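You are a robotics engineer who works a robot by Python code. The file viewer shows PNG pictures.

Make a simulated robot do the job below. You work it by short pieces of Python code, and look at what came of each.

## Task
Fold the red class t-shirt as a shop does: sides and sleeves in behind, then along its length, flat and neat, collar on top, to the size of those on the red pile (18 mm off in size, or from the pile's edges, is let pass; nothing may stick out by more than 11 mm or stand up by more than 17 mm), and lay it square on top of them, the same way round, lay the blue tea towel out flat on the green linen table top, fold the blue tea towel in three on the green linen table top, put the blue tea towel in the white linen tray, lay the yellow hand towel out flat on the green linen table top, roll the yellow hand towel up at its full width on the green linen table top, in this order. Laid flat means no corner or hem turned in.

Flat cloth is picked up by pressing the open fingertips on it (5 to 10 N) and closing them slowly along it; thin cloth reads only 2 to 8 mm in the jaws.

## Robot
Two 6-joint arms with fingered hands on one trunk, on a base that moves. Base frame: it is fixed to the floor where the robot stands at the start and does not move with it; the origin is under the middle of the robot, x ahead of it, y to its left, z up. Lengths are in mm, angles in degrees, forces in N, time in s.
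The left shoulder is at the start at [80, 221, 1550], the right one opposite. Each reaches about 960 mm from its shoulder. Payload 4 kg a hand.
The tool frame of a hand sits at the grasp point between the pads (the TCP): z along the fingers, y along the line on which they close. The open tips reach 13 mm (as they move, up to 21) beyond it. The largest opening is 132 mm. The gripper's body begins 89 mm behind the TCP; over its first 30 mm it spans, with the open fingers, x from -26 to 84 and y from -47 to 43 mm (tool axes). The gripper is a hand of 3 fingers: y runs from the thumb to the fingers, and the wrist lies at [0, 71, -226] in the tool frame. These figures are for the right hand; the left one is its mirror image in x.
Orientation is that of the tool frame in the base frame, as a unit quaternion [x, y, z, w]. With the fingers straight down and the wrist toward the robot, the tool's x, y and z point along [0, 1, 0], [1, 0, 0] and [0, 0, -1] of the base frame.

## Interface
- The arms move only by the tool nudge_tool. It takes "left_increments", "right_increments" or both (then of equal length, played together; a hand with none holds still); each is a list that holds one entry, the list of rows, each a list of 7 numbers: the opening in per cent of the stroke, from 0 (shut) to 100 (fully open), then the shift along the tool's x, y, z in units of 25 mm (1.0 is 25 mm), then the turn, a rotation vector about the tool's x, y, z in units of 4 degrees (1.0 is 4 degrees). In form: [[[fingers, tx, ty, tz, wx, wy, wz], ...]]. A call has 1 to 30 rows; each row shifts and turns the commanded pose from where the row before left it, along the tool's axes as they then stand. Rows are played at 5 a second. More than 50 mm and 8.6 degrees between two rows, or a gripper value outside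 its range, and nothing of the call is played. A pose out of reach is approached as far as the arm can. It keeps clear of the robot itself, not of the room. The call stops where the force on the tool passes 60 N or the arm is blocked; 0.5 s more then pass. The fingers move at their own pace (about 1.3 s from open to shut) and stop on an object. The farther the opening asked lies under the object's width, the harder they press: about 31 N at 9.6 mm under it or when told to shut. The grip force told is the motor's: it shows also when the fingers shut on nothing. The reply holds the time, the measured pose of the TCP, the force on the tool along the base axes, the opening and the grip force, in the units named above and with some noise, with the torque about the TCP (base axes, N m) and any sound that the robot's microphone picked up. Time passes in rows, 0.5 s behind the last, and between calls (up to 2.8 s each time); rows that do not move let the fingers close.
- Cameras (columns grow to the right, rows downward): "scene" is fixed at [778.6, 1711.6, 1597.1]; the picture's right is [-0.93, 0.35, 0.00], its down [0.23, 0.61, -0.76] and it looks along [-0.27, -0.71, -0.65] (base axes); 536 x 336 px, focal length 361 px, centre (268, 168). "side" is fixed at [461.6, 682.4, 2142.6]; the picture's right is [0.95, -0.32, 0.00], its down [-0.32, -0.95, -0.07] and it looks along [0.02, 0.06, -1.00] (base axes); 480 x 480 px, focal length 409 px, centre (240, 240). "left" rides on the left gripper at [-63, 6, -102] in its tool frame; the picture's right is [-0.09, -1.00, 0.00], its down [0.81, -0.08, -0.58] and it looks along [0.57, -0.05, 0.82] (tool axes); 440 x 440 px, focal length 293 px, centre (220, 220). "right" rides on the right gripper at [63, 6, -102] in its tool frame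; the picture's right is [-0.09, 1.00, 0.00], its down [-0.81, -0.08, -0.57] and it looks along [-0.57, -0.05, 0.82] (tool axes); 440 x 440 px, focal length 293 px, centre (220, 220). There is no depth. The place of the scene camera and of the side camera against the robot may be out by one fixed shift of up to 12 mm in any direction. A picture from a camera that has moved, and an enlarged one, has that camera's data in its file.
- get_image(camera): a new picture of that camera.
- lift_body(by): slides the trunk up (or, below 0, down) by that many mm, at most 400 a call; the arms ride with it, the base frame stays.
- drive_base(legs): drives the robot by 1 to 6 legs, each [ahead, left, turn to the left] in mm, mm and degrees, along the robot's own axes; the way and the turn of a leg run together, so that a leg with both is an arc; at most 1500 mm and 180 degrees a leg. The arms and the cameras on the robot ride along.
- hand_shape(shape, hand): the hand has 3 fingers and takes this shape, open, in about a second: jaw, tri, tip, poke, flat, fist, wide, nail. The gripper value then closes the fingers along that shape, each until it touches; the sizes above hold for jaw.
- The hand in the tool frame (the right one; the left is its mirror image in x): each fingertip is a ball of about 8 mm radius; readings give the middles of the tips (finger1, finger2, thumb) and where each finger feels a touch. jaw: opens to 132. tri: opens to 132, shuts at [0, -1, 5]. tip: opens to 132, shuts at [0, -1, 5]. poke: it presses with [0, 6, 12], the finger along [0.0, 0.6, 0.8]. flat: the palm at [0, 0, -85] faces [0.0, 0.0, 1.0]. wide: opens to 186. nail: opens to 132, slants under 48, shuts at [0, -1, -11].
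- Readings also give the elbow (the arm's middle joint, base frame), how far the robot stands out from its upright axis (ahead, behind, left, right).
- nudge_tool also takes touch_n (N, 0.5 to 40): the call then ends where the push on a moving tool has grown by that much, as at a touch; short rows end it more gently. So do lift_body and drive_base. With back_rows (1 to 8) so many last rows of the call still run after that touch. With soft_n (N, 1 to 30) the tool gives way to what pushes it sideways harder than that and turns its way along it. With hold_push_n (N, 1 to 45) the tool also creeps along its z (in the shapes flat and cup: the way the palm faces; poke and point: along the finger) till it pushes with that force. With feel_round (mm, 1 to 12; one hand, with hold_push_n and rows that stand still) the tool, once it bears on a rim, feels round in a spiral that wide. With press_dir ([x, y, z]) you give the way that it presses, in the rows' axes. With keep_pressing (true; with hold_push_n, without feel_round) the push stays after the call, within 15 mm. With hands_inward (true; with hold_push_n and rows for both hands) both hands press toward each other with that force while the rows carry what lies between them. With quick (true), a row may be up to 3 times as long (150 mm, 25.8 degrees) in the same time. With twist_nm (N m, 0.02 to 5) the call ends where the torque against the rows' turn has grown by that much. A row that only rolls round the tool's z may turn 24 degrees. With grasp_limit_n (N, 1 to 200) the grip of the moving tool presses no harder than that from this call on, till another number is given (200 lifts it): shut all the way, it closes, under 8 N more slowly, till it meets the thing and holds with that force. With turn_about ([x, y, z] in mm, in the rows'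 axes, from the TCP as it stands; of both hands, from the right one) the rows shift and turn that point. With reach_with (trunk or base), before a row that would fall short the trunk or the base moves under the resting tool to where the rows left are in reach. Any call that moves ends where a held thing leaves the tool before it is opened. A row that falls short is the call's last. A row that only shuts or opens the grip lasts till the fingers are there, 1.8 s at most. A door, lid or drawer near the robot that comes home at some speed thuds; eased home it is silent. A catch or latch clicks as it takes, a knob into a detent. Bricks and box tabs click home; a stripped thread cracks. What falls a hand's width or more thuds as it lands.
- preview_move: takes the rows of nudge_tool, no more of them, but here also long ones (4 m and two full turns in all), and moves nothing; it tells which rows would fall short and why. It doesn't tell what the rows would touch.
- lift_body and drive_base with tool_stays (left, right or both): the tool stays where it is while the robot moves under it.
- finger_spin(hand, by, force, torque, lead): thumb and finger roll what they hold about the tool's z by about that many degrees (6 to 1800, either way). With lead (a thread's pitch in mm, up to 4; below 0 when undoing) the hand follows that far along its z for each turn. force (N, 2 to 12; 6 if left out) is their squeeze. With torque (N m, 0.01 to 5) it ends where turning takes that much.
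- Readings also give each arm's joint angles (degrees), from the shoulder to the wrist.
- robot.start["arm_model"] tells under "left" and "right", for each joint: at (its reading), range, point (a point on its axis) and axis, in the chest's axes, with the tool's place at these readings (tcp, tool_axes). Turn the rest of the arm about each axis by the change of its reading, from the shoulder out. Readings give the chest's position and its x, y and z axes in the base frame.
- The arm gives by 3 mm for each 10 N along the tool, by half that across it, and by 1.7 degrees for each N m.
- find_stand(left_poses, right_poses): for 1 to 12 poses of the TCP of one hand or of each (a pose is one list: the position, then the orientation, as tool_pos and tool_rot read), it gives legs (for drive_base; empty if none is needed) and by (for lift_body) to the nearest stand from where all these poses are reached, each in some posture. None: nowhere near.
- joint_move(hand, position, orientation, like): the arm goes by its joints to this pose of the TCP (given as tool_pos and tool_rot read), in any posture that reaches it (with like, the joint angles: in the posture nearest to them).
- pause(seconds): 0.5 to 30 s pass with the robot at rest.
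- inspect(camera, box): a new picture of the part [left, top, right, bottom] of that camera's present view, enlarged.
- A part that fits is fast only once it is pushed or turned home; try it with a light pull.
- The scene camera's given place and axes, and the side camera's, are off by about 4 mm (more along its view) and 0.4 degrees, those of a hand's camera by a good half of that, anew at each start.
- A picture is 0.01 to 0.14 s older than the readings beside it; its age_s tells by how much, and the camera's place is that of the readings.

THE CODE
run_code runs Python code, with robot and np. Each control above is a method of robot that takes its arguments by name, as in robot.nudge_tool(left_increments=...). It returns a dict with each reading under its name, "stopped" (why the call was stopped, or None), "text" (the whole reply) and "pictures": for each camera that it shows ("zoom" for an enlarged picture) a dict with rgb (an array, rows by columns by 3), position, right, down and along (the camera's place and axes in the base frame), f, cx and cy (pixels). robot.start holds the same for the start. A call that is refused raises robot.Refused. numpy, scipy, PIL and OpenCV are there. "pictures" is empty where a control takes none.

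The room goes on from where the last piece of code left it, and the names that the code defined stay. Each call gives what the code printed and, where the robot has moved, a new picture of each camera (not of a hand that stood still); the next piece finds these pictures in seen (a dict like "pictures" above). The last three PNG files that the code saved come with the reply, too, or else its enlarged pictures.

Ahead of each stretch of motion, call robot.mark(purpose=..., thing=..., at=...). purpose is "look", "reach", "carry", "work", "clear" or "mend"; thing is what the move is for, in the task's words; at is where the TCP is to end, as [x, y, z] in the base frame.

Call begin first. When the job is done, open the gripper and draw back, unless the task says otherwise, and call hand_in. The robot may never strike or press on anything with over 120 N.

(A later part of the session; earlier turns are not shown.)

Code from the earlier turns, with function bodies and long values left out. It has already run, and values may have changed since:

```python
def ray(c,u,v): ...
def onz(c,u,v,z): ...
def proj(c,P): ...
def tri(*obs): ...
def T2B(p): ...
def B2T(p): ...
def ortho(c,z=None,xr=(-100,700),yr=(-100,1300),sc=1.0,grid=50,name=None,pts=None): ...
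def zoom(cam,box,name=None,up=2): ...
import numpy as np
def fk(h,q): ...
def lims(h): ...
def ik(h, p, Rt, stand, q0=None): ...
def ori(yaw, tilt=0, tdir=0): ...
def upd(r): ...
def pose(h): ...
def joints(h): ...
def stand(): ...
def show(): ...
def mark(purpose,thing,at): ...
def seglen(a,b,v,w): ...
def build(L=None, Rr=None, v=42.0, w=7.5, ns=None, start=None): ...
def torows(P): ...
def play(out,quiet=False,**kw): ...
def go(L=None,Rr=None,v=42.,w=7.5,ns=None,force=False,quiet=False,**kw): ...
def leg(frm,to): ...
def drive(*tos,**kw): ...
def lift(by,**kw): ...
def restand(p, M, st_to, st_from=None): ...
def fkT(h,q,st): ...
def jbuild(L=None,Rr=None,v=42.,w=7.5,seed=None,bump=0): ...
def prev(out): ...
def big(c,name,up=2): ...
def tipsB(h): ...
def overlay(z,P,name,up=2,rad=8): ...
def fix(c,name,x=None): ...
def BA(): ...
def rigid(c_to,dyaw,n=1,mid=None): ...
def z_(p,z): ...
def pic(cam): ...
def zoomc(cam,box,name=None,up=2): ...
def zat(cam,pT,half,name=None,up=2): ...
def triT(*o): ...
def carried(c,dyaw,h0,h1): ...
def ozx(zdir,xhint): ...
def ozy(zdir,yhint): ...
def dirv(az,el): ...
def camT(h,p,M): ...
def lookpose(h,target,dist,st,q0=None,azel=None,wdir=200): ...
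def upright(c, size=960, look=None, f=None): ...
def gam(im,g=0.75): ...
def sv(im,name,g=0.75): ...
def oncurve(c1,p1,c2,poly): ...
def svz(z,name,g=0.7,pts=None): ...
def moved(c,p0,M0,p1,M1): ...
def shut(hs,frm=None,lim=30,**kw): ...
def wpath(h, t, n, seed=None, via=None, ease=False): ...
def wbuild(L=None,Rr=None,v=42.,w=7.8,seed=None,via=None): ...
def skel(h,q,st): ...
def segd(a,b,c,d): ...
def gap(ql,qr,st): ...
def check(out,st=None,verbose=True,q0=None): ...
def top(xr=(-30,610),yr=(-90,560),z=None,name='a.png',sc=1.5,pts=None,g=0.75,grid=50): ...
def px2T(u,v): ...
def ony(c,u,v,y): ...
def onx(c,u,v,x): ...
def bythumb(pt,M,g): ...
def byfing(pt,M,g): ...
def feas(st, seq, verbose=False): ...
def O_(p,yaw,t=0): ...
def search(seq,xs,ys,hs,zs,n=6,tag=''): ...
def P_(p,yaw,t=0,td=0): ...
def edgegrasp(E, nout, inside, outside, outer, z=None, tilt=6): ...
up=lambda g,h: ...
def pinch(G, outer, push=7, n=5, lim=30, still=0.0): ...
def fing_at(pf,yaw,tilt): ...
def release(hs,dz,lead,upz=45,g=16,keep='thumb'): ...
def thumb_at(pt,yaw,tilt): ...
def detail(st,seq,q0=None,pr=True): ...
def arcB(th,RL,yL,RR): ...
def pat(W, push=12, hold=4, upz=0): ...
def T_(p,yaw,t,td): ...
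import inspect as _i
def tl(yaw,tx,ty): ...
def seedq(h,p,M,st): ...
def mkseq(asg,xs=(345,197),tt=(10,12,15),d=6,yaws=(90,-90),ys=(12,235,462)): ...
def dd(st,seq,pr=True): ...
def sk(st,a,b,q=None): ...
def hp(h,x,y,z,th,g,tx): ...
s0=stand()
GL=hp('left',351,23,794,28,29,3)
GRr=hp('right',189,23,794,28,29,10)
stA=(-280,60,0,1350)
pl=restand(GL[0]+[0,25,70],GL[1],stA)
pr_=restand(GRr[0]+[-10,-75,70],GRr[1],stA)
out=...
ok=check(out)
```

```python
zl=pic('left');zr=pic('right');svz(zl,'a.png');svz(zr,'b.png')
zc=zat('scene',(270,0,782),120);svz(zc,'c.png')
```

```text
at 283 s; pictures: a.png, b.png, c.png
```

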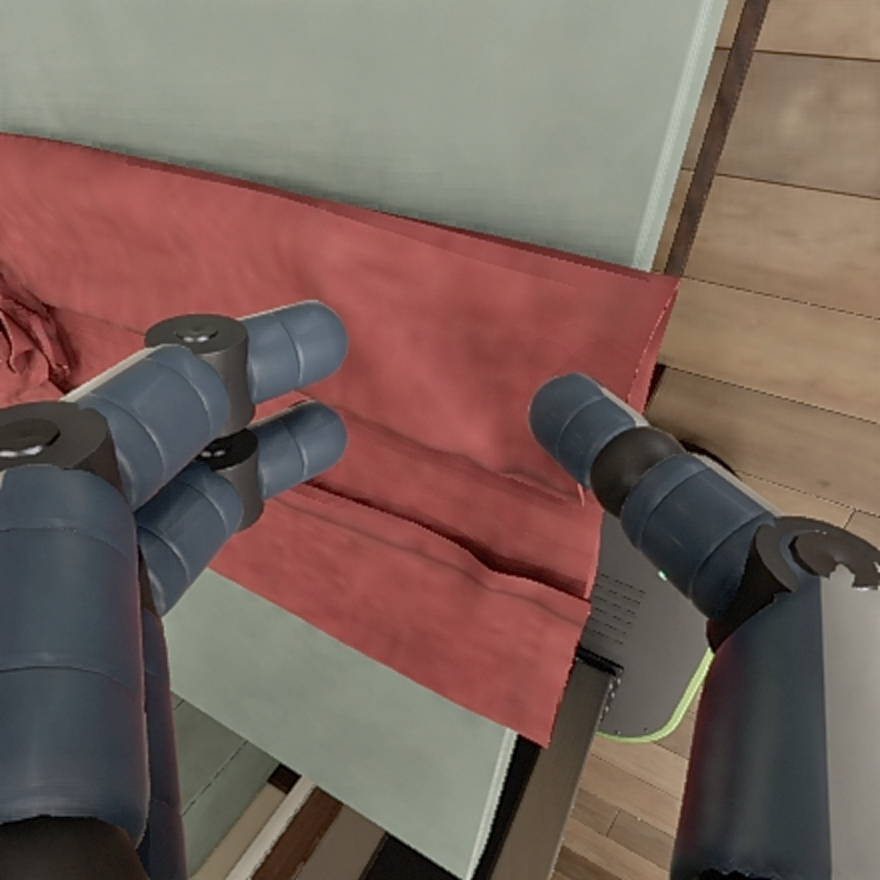

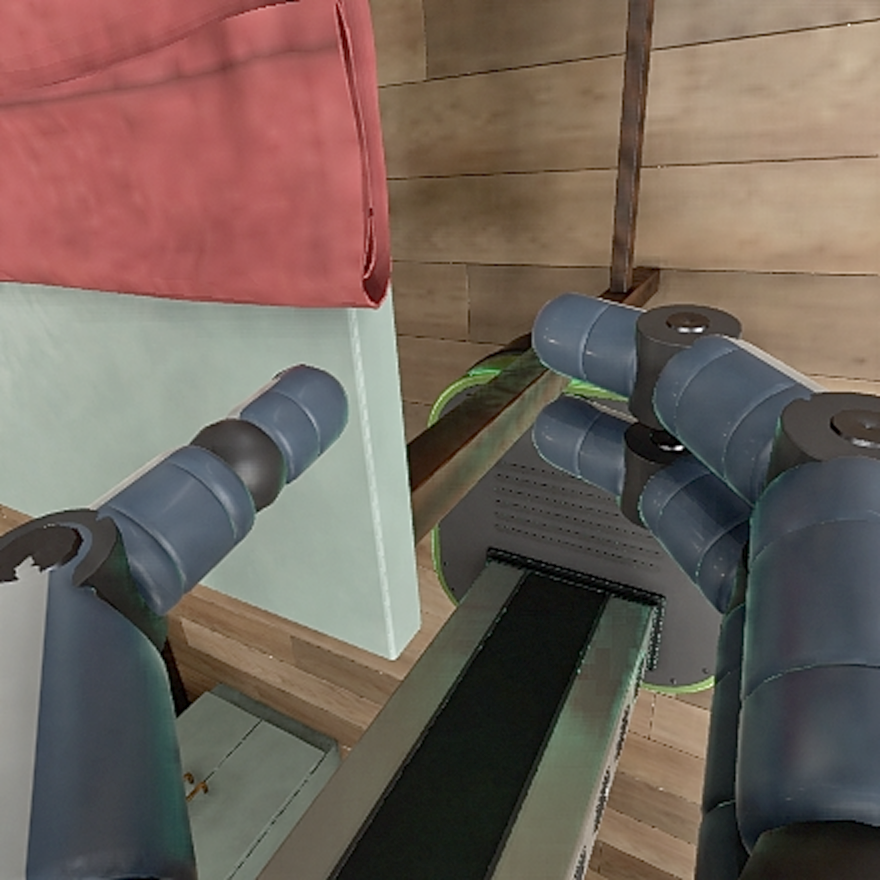

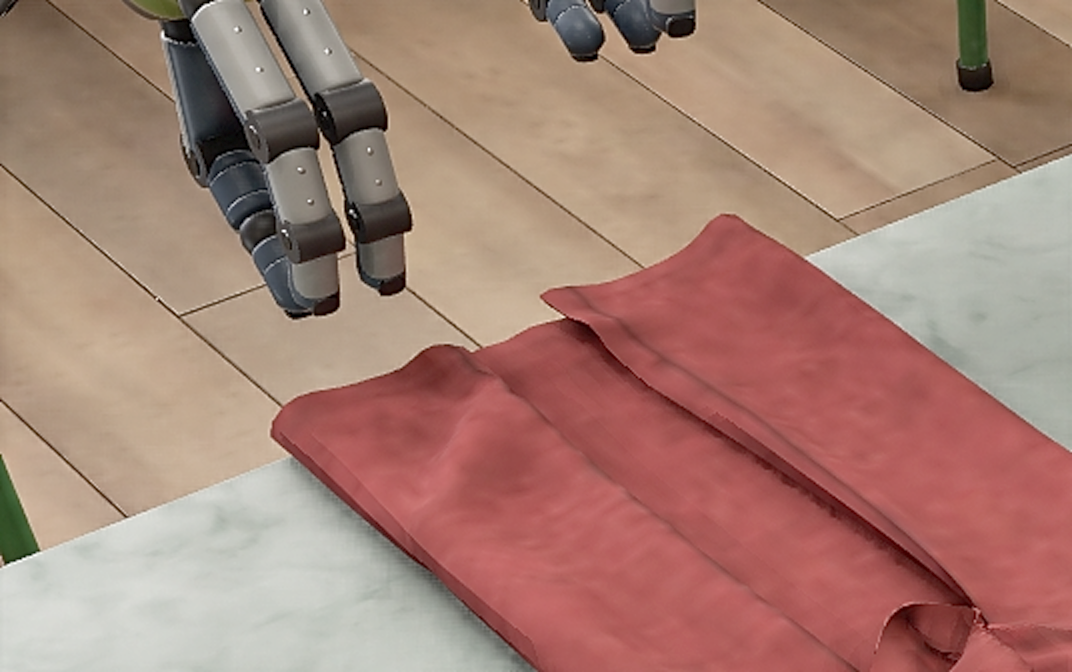

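```python
print('near',triT((zr,374,306),(zl,548,746)),triT((zr,366,280),(zc,724,214)))
print('far',triT((zl,679,279),(zc,272,430)))
for u,v in((388,270),(382,150),(372,30)): print('R bottom',B2T(onz(zr,u/2,v/2,781)).round(1))
for u,v in((672,320),(658,370),(648,400)): print('L bottom',B2T(onz(zl,u/2,v/2,781)).round(1))
for u,v in((353,320),(394,655)): print('R edge',B2T(onz(zr,u/2,v/2,780)).round(1))
for u,v in((640,266),(708,10),(508,735)): print('L edge',B2T(onz(zl,u/2,v/2,780)).round(1))
r=robot.pause(seconds=0.5) if False else None
```

```text
near (array([178.6, -15.8, 795.7]), [0.8, 0.8]) (array([185.5, -14.1, 796.2]), [1.8, 1.8])
far (array([368.2,  -7.2, 784.4]), [0.1, 0.1])
R bottom [187.7 -13.4 781. ]
R bottom [224. -15. 781.]
R bottom [255. -15. 781.]
L bottom [356.4  -8.5 781. ]
L bottom [341.3  -9.2 781. ]
L bottom [331.4  -9.1 781. ]
R edge [169.    4.6 780. ]
R edge [  4.5   3.1 780. ]
L edge [368.5   4.  780. ]
L edge [425.8   5.  780. ]
L edge [147.4   3.5 780. ]
at 283 s; pictures: none, as the robot has not moved
```

```python
GL=hp('left',353,22,796,28,29,2);GRr=hp('right',196,22,798,28,29,11)
mark('reach','red class t-shirt',GL[0])
r=go([(GL[0]+[0,-3,32],GL[1],29),GL],[(GRr[0]+[0,-6,32],GRr[1],29),GRr],v=[25,12],grasp_limit_n=16)
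for h in('left','right'): print(h,r[h+'_fingertips'],r.get(h+'_touch'))
def tipsT(r,h):
    f=r[h+'_fingertips'];p,M=pose(h)
    return {k:(p+M@np.array(v)).round(1) for k,v in f.items()} if isinstance(f,dict) else [(p+M@np.array(v)).round(1) for v in f]
print(tipsT(r,'left'),tipsT(r,'right'))
svz(pic('left'),'a.png');svz(pic('right'),'b.png')
```

```text
t 285.4 stand [-2.8380e+02  6.4700e+01 -2.0000e-01  1.3507e+03] stopped None
  left [354.6  -4.4 787.4] y [-0.01  0.88  0.47] z [ 0.03  0.47 -0.88] w 39.2 g 0.1 F [0.8 0.4 0.5] q [-31.  52.  22.  10. -67. 117.]
  right [197.4  -6.8 788.3] y [ 0.05 -0.88 -0.47] z [ 0.18  0.47 -0.87] w 39.2 g 0.0 F [-0.6  0.1  0.3] q [  2.  -3.  96.  68. -87.  83.]
left [[-12.1, 27.8, 5.1], [11.5, 27.0, 5.3], [0.1, -28.1, 4.7]] None
right [[11.6, 27.5, 5.0], [-11.8, 27.1, 5.2], [-0.1, -27.9, 4.3]] None
[array([366.7,  22.5, 796.3]), array([343.1,  22.1, 795. ]), array([354.9, -27. , 770.1])] [array([211. , -29.4, 773.3]), array([188. , -27.8, 769. ]), array([196.8,  19.8, 797.5])]
at 285 s; pictures: scene, right, left, side, a.png, b.png
```

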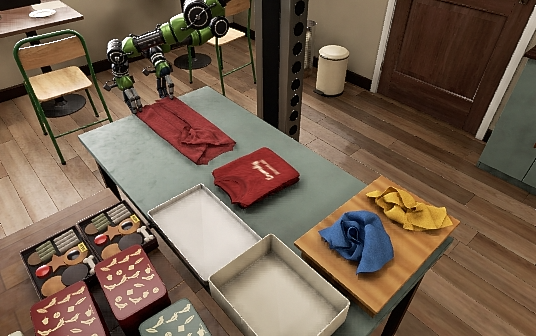

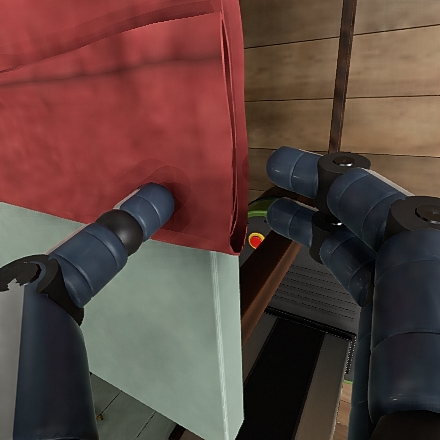

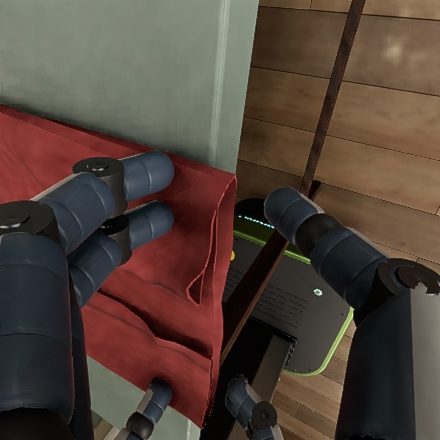

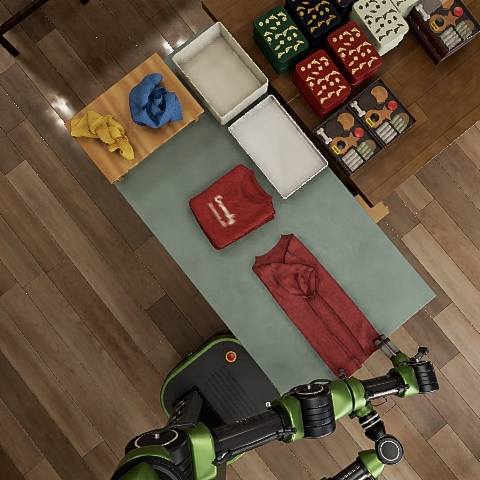

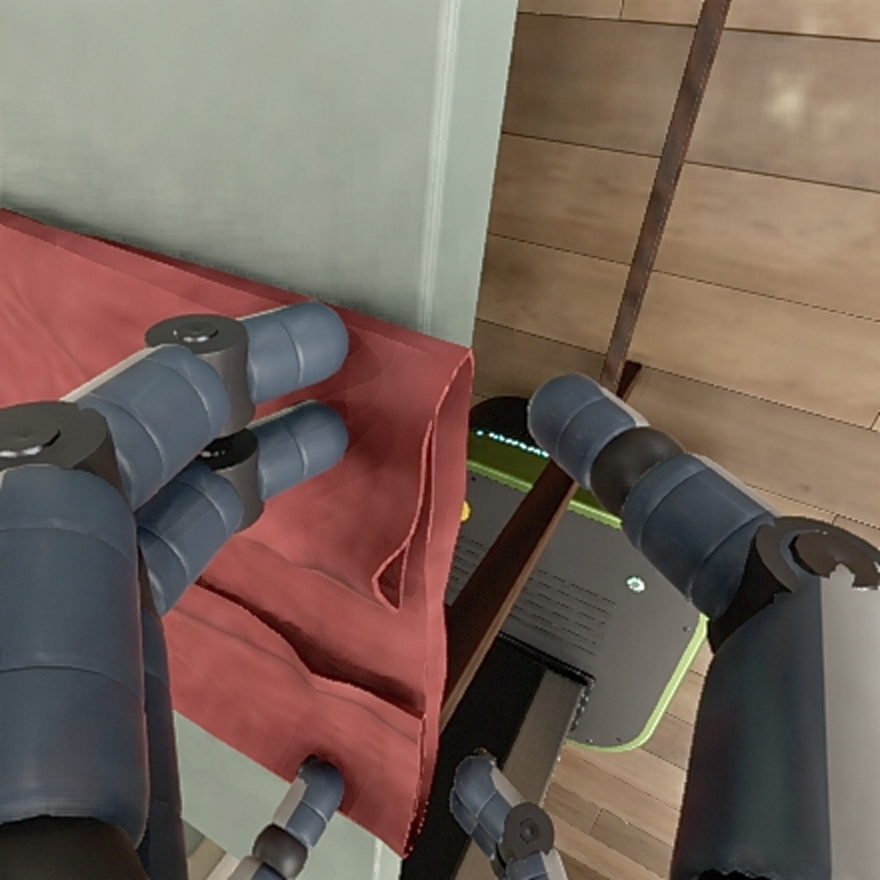

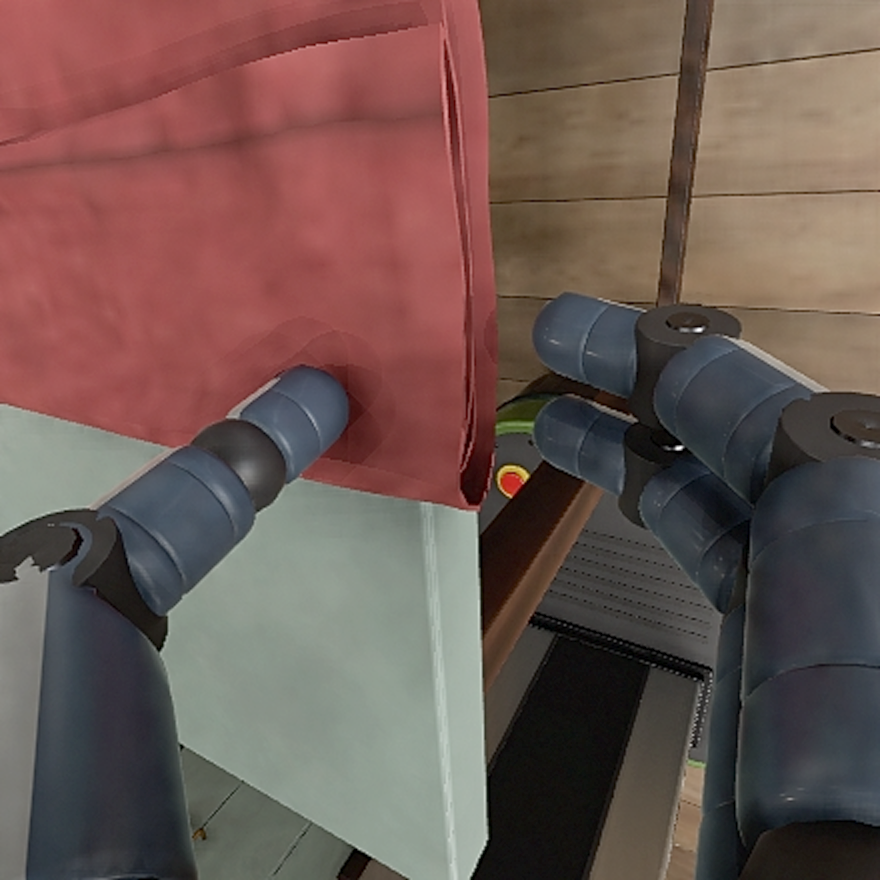

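```python
steps=[(28,24),(28,19),(27,14.5),(22,11.7),(16,9),(11,6.2),(9,3.2),(8,0),(8,0),(8,0)]
L=[hp('left',353,23,794,th,g,2) for th,g in steps];Q=[hp('right',196,24,795,th,g,11) for th,g in steps]
r=go(L,Q,ns=[1,1,1,2,2,1,1,1,1,1],grasp_limit_n=20)
print(tipsT(r,'left'),tipsT(r,'right'))
for h in('left','right'): print(h,r[h+'_fingertips'],r.get(h+'_touch'))
svz(pic('left'),'a.png');svz(pic('right'),'b.png')
```

```text
t 288.4 stand [-2.8380e+02  6.4700e+01 -2.0000e-01  1.3507e+03] stopped None
  left [350.7  13.9 800. ] y [-0.01  0.99  0.14] z [ 0.03  0.14 -0.99] w 7.1 g 19.9 F [ 0.5 -0.4  0.7] q [-23.  35.  56.  29. -77. 110.]
  right [195.   13.9 797.6] y [ 0.01 -0.99 -0.14] z [ 0.19  0.14 -0.97] w 8.0 g 19.2 F [ 1.9 -8.1 -3. ] q [-12.  -3. 105.  45. -82.  99.]
[array([362.9,  21.9, 798.7]), array([338.1,  22.4, 796.5]), array([351.2,   7.4, 798. ])] [array([208.1,   4.9, 794.3]), array([1.854e+02, 4.000e-01, 7.873e+02]), array([194.8,  19.6, 797.3])]
left [[-12.2, 7.6, 2.8], [12.6, 8.0, 4.3], [-0.4, -6.8, 1.1]] None
right [[12.4, 9.6, 4.5], [-11.2, 14.7, 6.3], [-0.3, -5.6, 1.0]] [None, [-15.6, 14.5, 15.0], None]
at 288 s; pictures: scene, right, left, side, a.png, b.png
```

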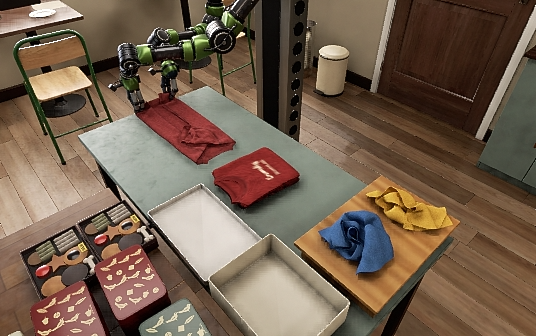

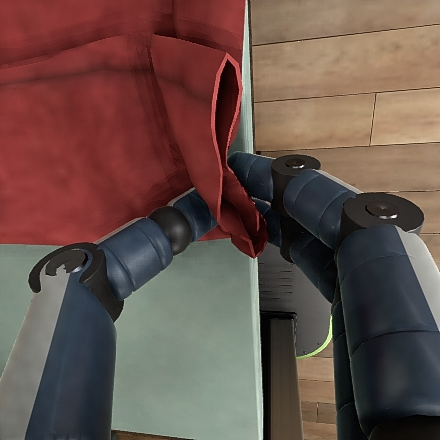

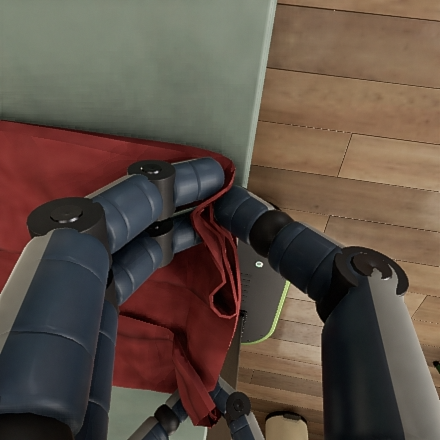

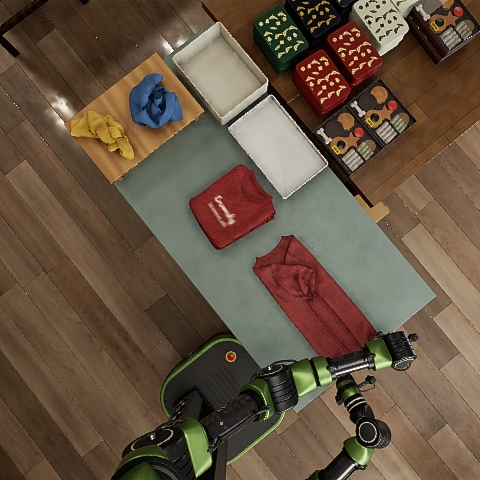

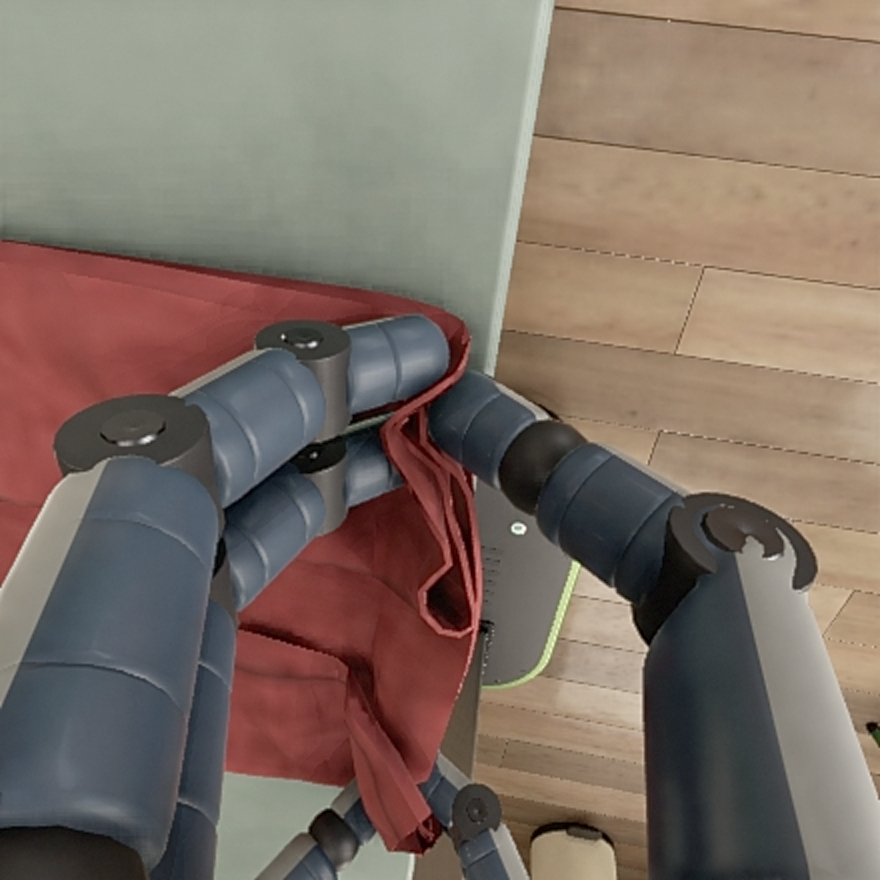

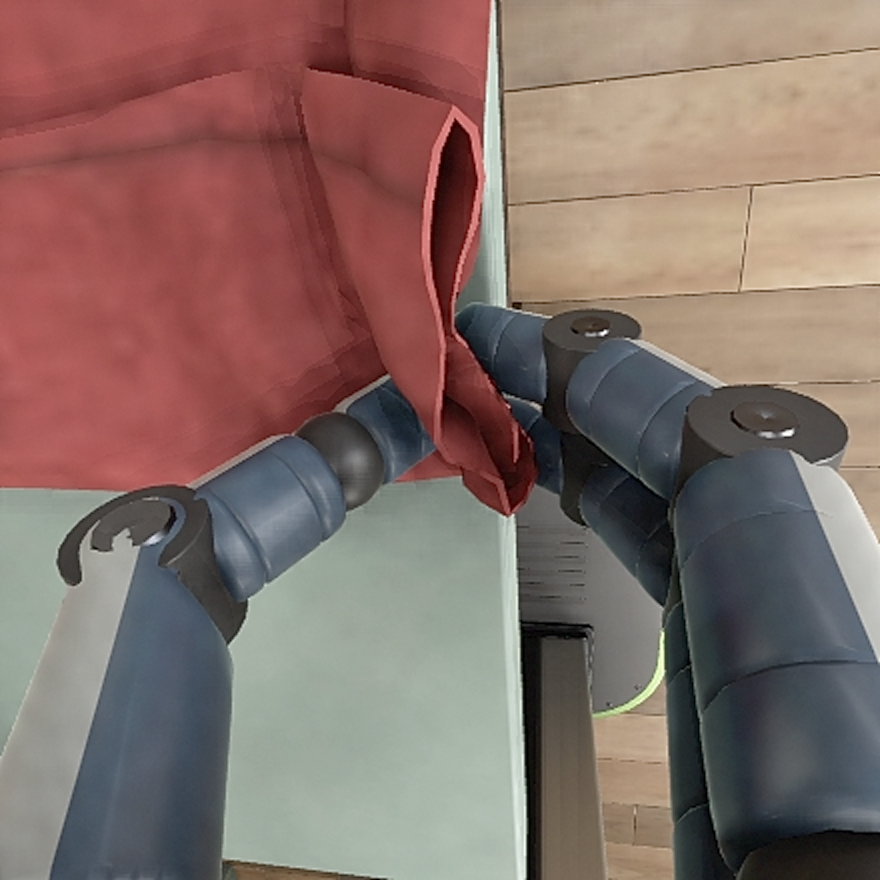

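```python
mark('work','red class t-shirt',(351,440,810))
pl,Ml=pose('left');pq,Mq=pose('right')
L=[(pl+[0,0,8],Ml,0),((351.5,22,845),tl(90,2,4),0),((351.5,48,890),tl(90,2,-4),0)]
Q=[(pq+[0,0,10],Mq,0),((194.5,22,845),tl(-90,12,4),0),((194.5,48,890),tl(-90,14,-2),0)]
r=go(L,Q,v=[5,16,20])
print(r['right_fingertips'],r['left_fingertips'])
if r['stopped'] is None and r['left_opening_mm' if 'left_opening_mm' in r else [k for k in r if 'left' in k and 'open' in k][0]]>2:
    s=stand();r=drive((-282,s[1]+358,0));show()
top((100,450),(-50,560),name='a.png',sc=1.6)
svz(zat('scene',(270,300,820),220),'b.png')
```

```text
t 291.4 stand [-2.8380e+02  6.4700e+01 -2.0000e-01  1.3502e+03] stopped None
  left [351.7  49.4 889.1] y [ 0.01  1.   -0.07] z [ 0.04 -0.07 -1.  ] w 6.9 g 19.8 F [-0.4 -0.5  0.4] q [-15.  31.  76.  42. -91. 110.]
  right [194.6  50.8 891.4] y [-0.   -1.    0.03] z [ 0.24 -0.03 -0.97] w 5.8 g 20.0 F [ 0.2 -0.6 -0.7] q [-23.   3. 117.  30. -91. 116.]
[[12.4, 9.6, 4.5], [-11.5, 8.8, 4.1], [-0.3, -5.6, 1.0]] [[-11.6, 6.2, 2.9], [12.1, 7.2, 2.4], [-0.4, -6.8, 1.1]]
Traceback (most recent call last):
  File "code113", line 7, in <module>
    if r['stopped'] is None and r['left_opening_mm' if 'left_opening_mm' in r else [k for k in r if 'left' in k and 'open' in k][0]]>2:
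                                                                                   ~~~~~~~~~~~~~~~~~~~~~~~~~~~~~~~~~~~~~~~~~~~~~^^^
IndexError: list index out of range
at 291 s; pictures: scene, right, left, side
```

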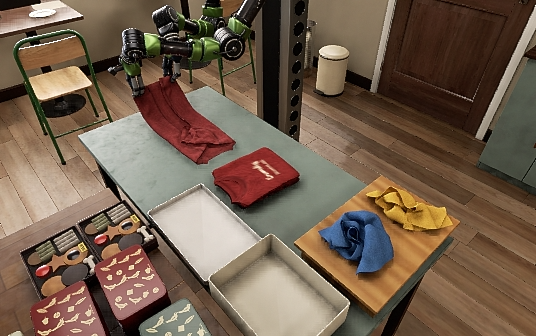

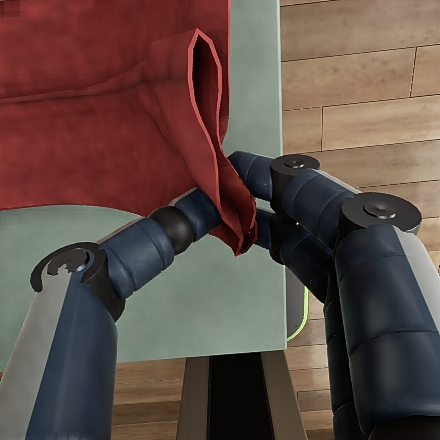

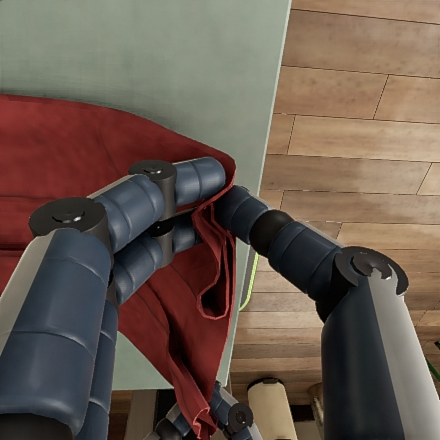

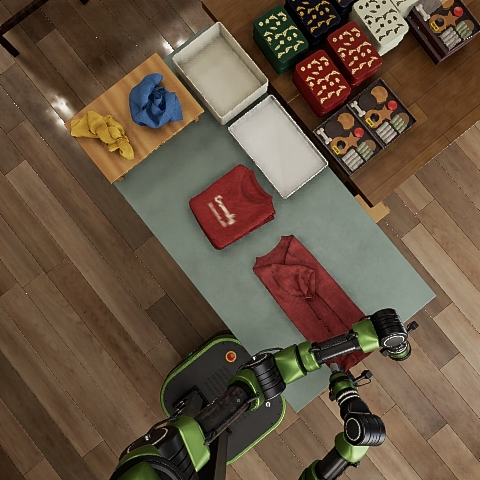

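```python
q=None
for yb in(385,):
    for (y,z,tL,tR) in[(400,860,-12,-8),(455,803,-24,-12)]:
        o,g_,q=sk((-283,yb,0,1350),hp('left',353,y,z,tL,0,2),hp('right',196,y,z,tR,0,14),q);print(o,g_)
s=stand();r=drive((-283,s[1]+322,0));show()
top((100,450),(-50,560),name='a.png',sc=1.6)
svz(zat('scene',(270,300,820),220),'b.png')
```

```text
[('l', 0, 27, [-10, 28, 73, 51, -88, 104]), ('r', 0, 27, [-30, 4, 111, 21, -88, 119])] (44, 2, 4)
[('l', 0, 27, [0, 27, 61, 64, -88, 87]), ('r', 0, 37, [-38, 8, 97, 15, -78, 123])] (48, 2, 4)
t 294.1 stand [-2.839e+02  3.815e+02 -2.000e-01  1.350e+03] stopped None
  left [354.1 371.4 888.9] y [ 0.01  1.   -0.07] z [ 0.04 -0.07 -1.  ] w 6.5 g 20.4 F [-0.9  0.5  0.5] q [-15.  31.  76.  42. -91. 110.]
  right [197.6 374.  892.2] y [-0.   -1.    0.03] z [ 0.24 -0.03 -0.97] w 5.7 g 20.1 F [ 0.9 -0.2 -0.5] q [-23.   3. 117.  30. -91. 116.]
t 294.1 stand [-2.839e+02  3.815e+02 -2.000e-01  1.350e+03] stopped None
  left [354.1 371.4 888.9] y [ 0.01  1.   -0.07] z [ 0.04 -0.07 -1.  ] w 6.5 g 20.4 F [-0.9  0.5  0.5] q [-15.  31.  76.  42. -91. 110.]
  right [197.6 374.  892.2] y [-0.   -1.    0.03] z [ 0.24 -0.03 -0.97] w 5.7 g 20.1 F [ 0.9 -0.2 -0.5] q [-23.   3. 117.  30. -91. 116.]
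at 294 s; pictures: scene, right, left, side, a.png, b.png
```

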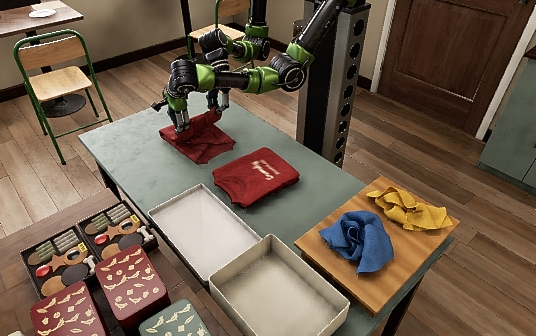

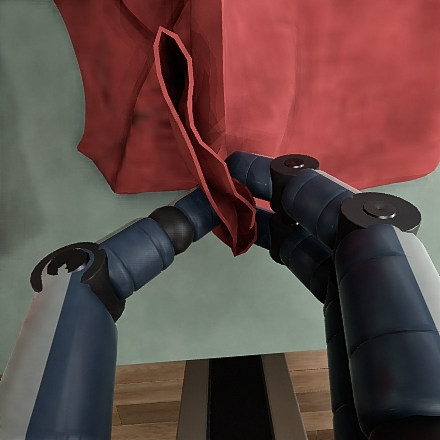

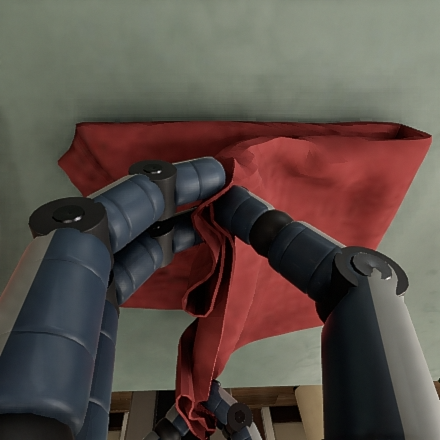

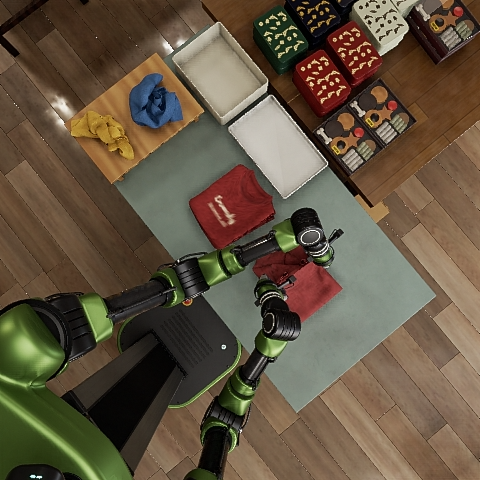

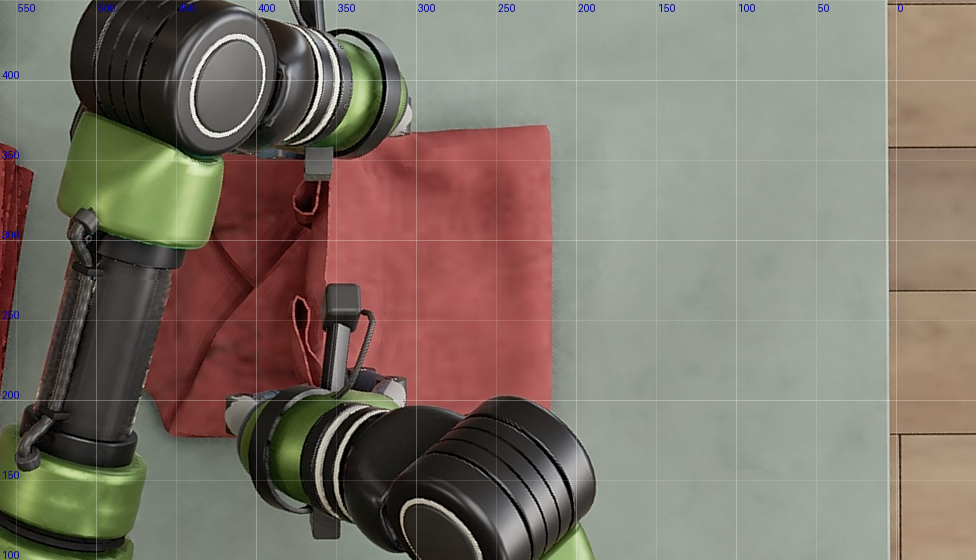

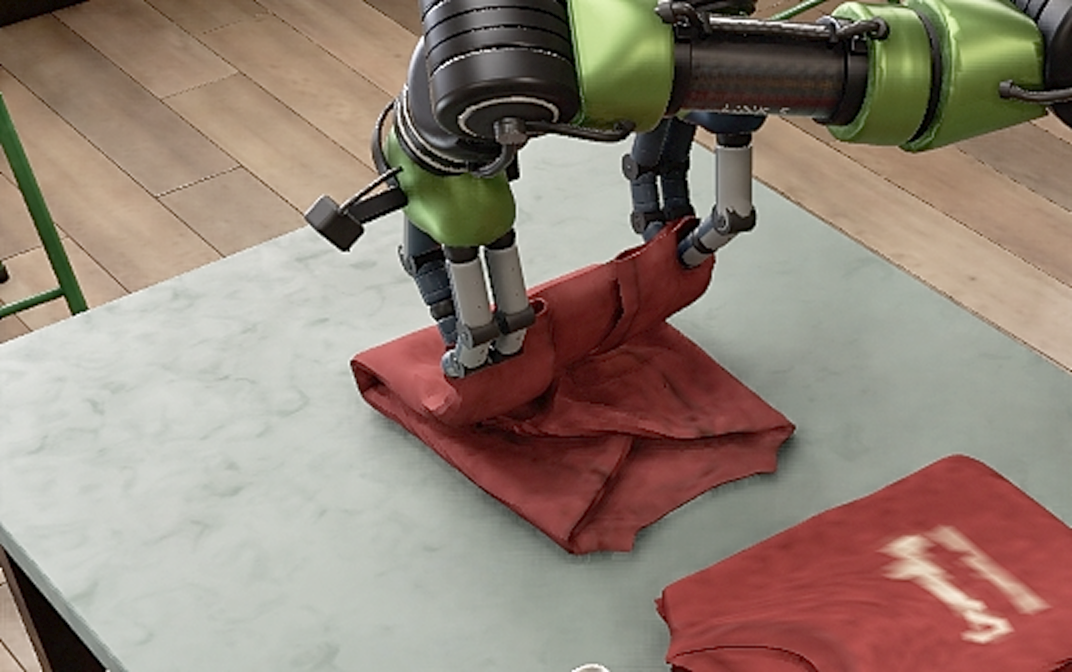

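```python
L=[((352,400,862),tl(90,2,-12),0),((350,424,830),tl(90,2,-20),0),((349.5,435,812),tl(90,2,-22),0)]
Q=[((195,402,864),tl(-90,14,-6),0),((193,425,831),tl(-90,13,-11),0),((192.5,436,812),tl(-90,12,-12),0)]
r=go(L,Q,v=[16,14,8])
print(tipsT(r,'left'),tipsT(r,'right'))
top((130,420),(180,540),name='a.png',sc=2.4)
svz(zat('scene',(270,380,800),130),'b.png');svz(pic('left'),'c.png')
```

```text
t 297.3 stand [-2.839e+02  3.815e+02 -2.000e-01  1.350e+03] stopped None
  left [349.7 433.6 812. ] y [ 0.    0.93 -0.37] z [ 0.04 -0.37 -0.93] w 6.1 g 20.3 F [-0.6 -0.1  0.6] q [ -2.  26.  65.  62. -87.  90.]
  right [191.3 436.1 811.5] y [-0.02 -0.98  0.2 ] z [ 0.21 -0.2  -0.96] w 5.7 g 19.6 F [-0.6 -0.6  0.1] q [-36.   8.  99.  16. -81. 123.]
[array([361.4, 438.4, 807.5]), array([337.5, 438.7, 805.7]), array([350.1, 426.9, 813.5])] [array([203.1, 425.2, 811.1]), array([180.7, 426.4, 807. ]), array([191.3, 441.3, 809.3])]
at 297 s; pictures: scene, right, left, side, a.png, b.png, c.png
```

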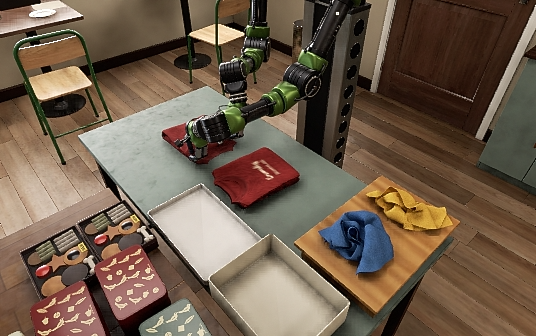

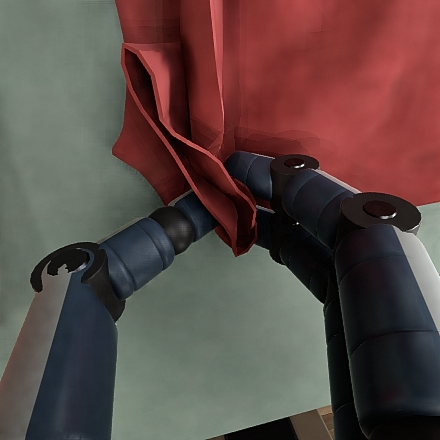

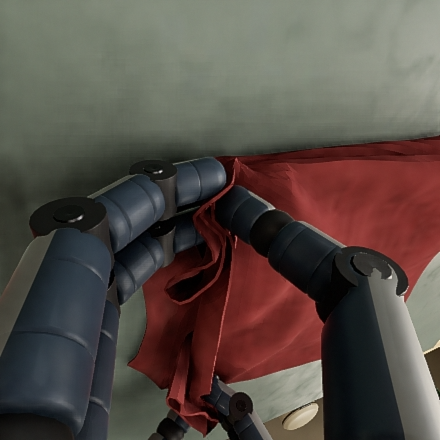

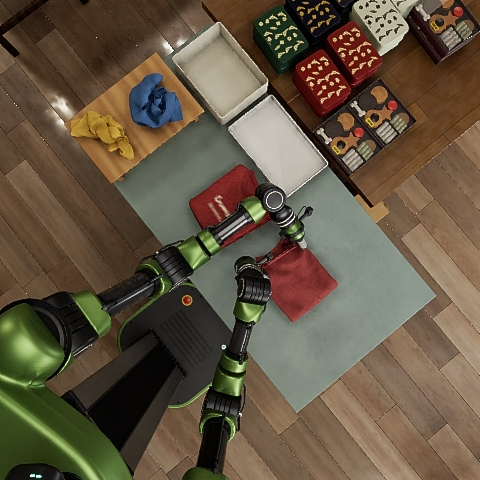

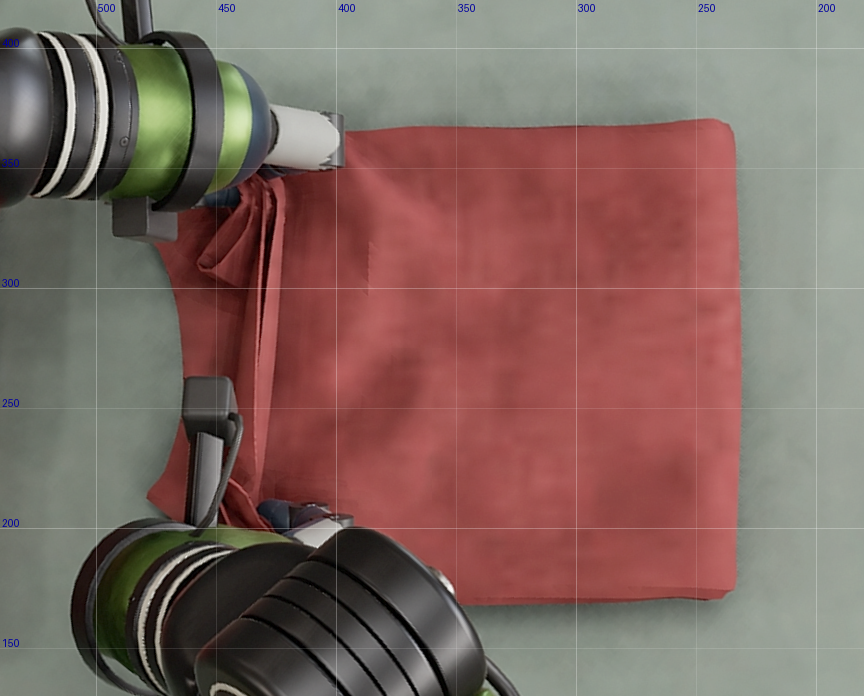

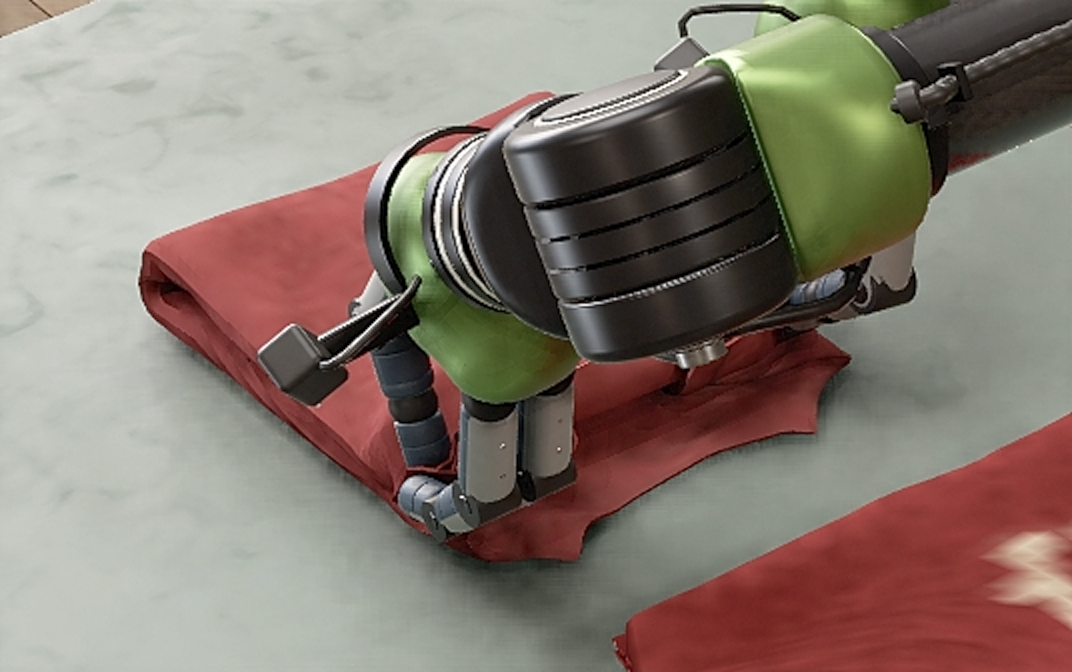

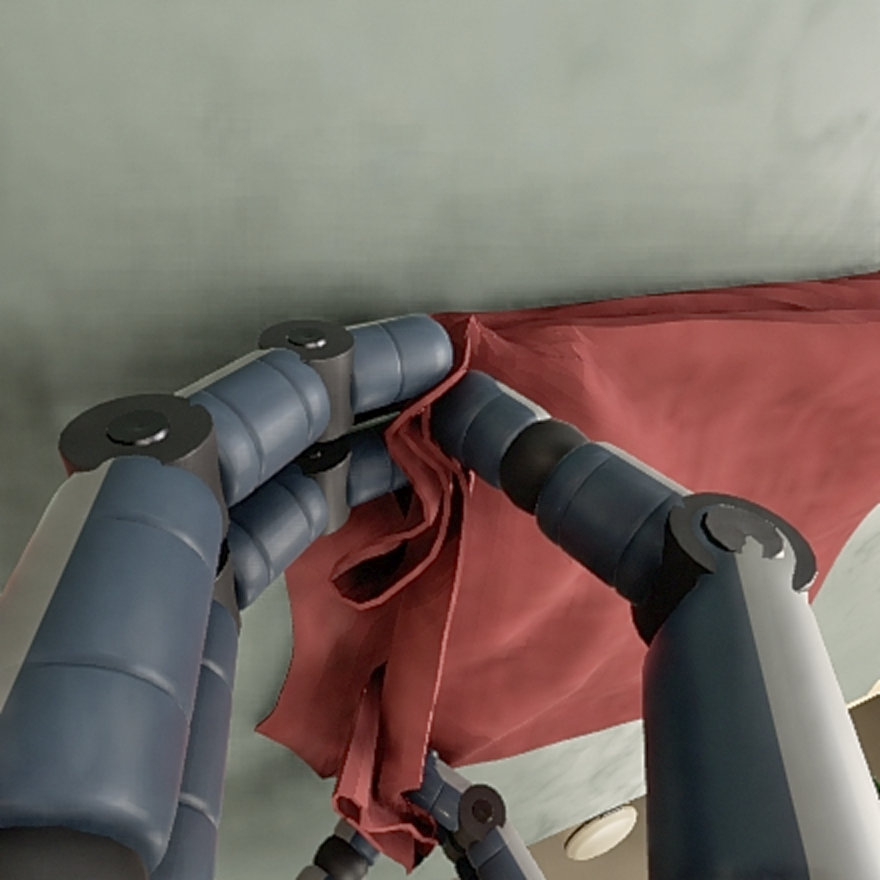

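```python
def rel2(keep,dz,lead,upz=40,g=16,fwd=10,rise=2,end=None):
    W={}
    for h in keep:
        p,M=pose(h);y=M[:,1].copy()*(1 if keep[h]=='thumb' else -1);sl=y[2];y[2]=0;y/=np.linalg.norm(y)
        p1=p+[0,0,dz[h]];p2=p1+y*(g*1.32/2)*0.8+[0,0,max(0,-sl)*g*.66]
        ld=lead[h] if isinstance(lead,dict) else lead
        W[h]=[(p1,None,0),(p2,None,g),(p2,None,g),(p2+y*ld+[0,0,rise],None,g),(p2+y*(ld+fwd)+[0,0,upz],None,g)]
    return go(W.get('left'),W.get('right'),v=[10,10,10,8,20],ns=[1,3,1,0,0])
mark('clear','red class t-shirt',(350,478,850))
r=rel2({'left':'thumb','right':'fing'},{'left':-5,'right':-4},24,upz=42,fwd=6,rise=-1)
top((130,420),(180,540),name='a.png',sc=2.4)
svz(pic('right'),'b.png');svz(pic('left'),'c.png')
```

```text
t 300.9 stand [-2.839e+02  3.815e+02 -2.000e-01  1.350e+03] stopped None
  left [349.4 474.7 853.7] y [ 0.    0.93 -0.37] z [ 0.04 -0.37 -0.93] w 21.8 g 0.1 F [-0.2 -0.5 -0.6] q [  2.  26.  72.  62. -94.  94.]
  right [192.6 473.2 852. ] y [-0.02 -0.98  0.2 ] z [ 0.21 -0.2  -0.96] w 21.6 g 0.0 F [-0.9  0.2  0.1] q [-40.  12. 100.  15. -85. 128.]
at 301 s; pictures: scene, right, left, side, a.png, b.png, c.png
```

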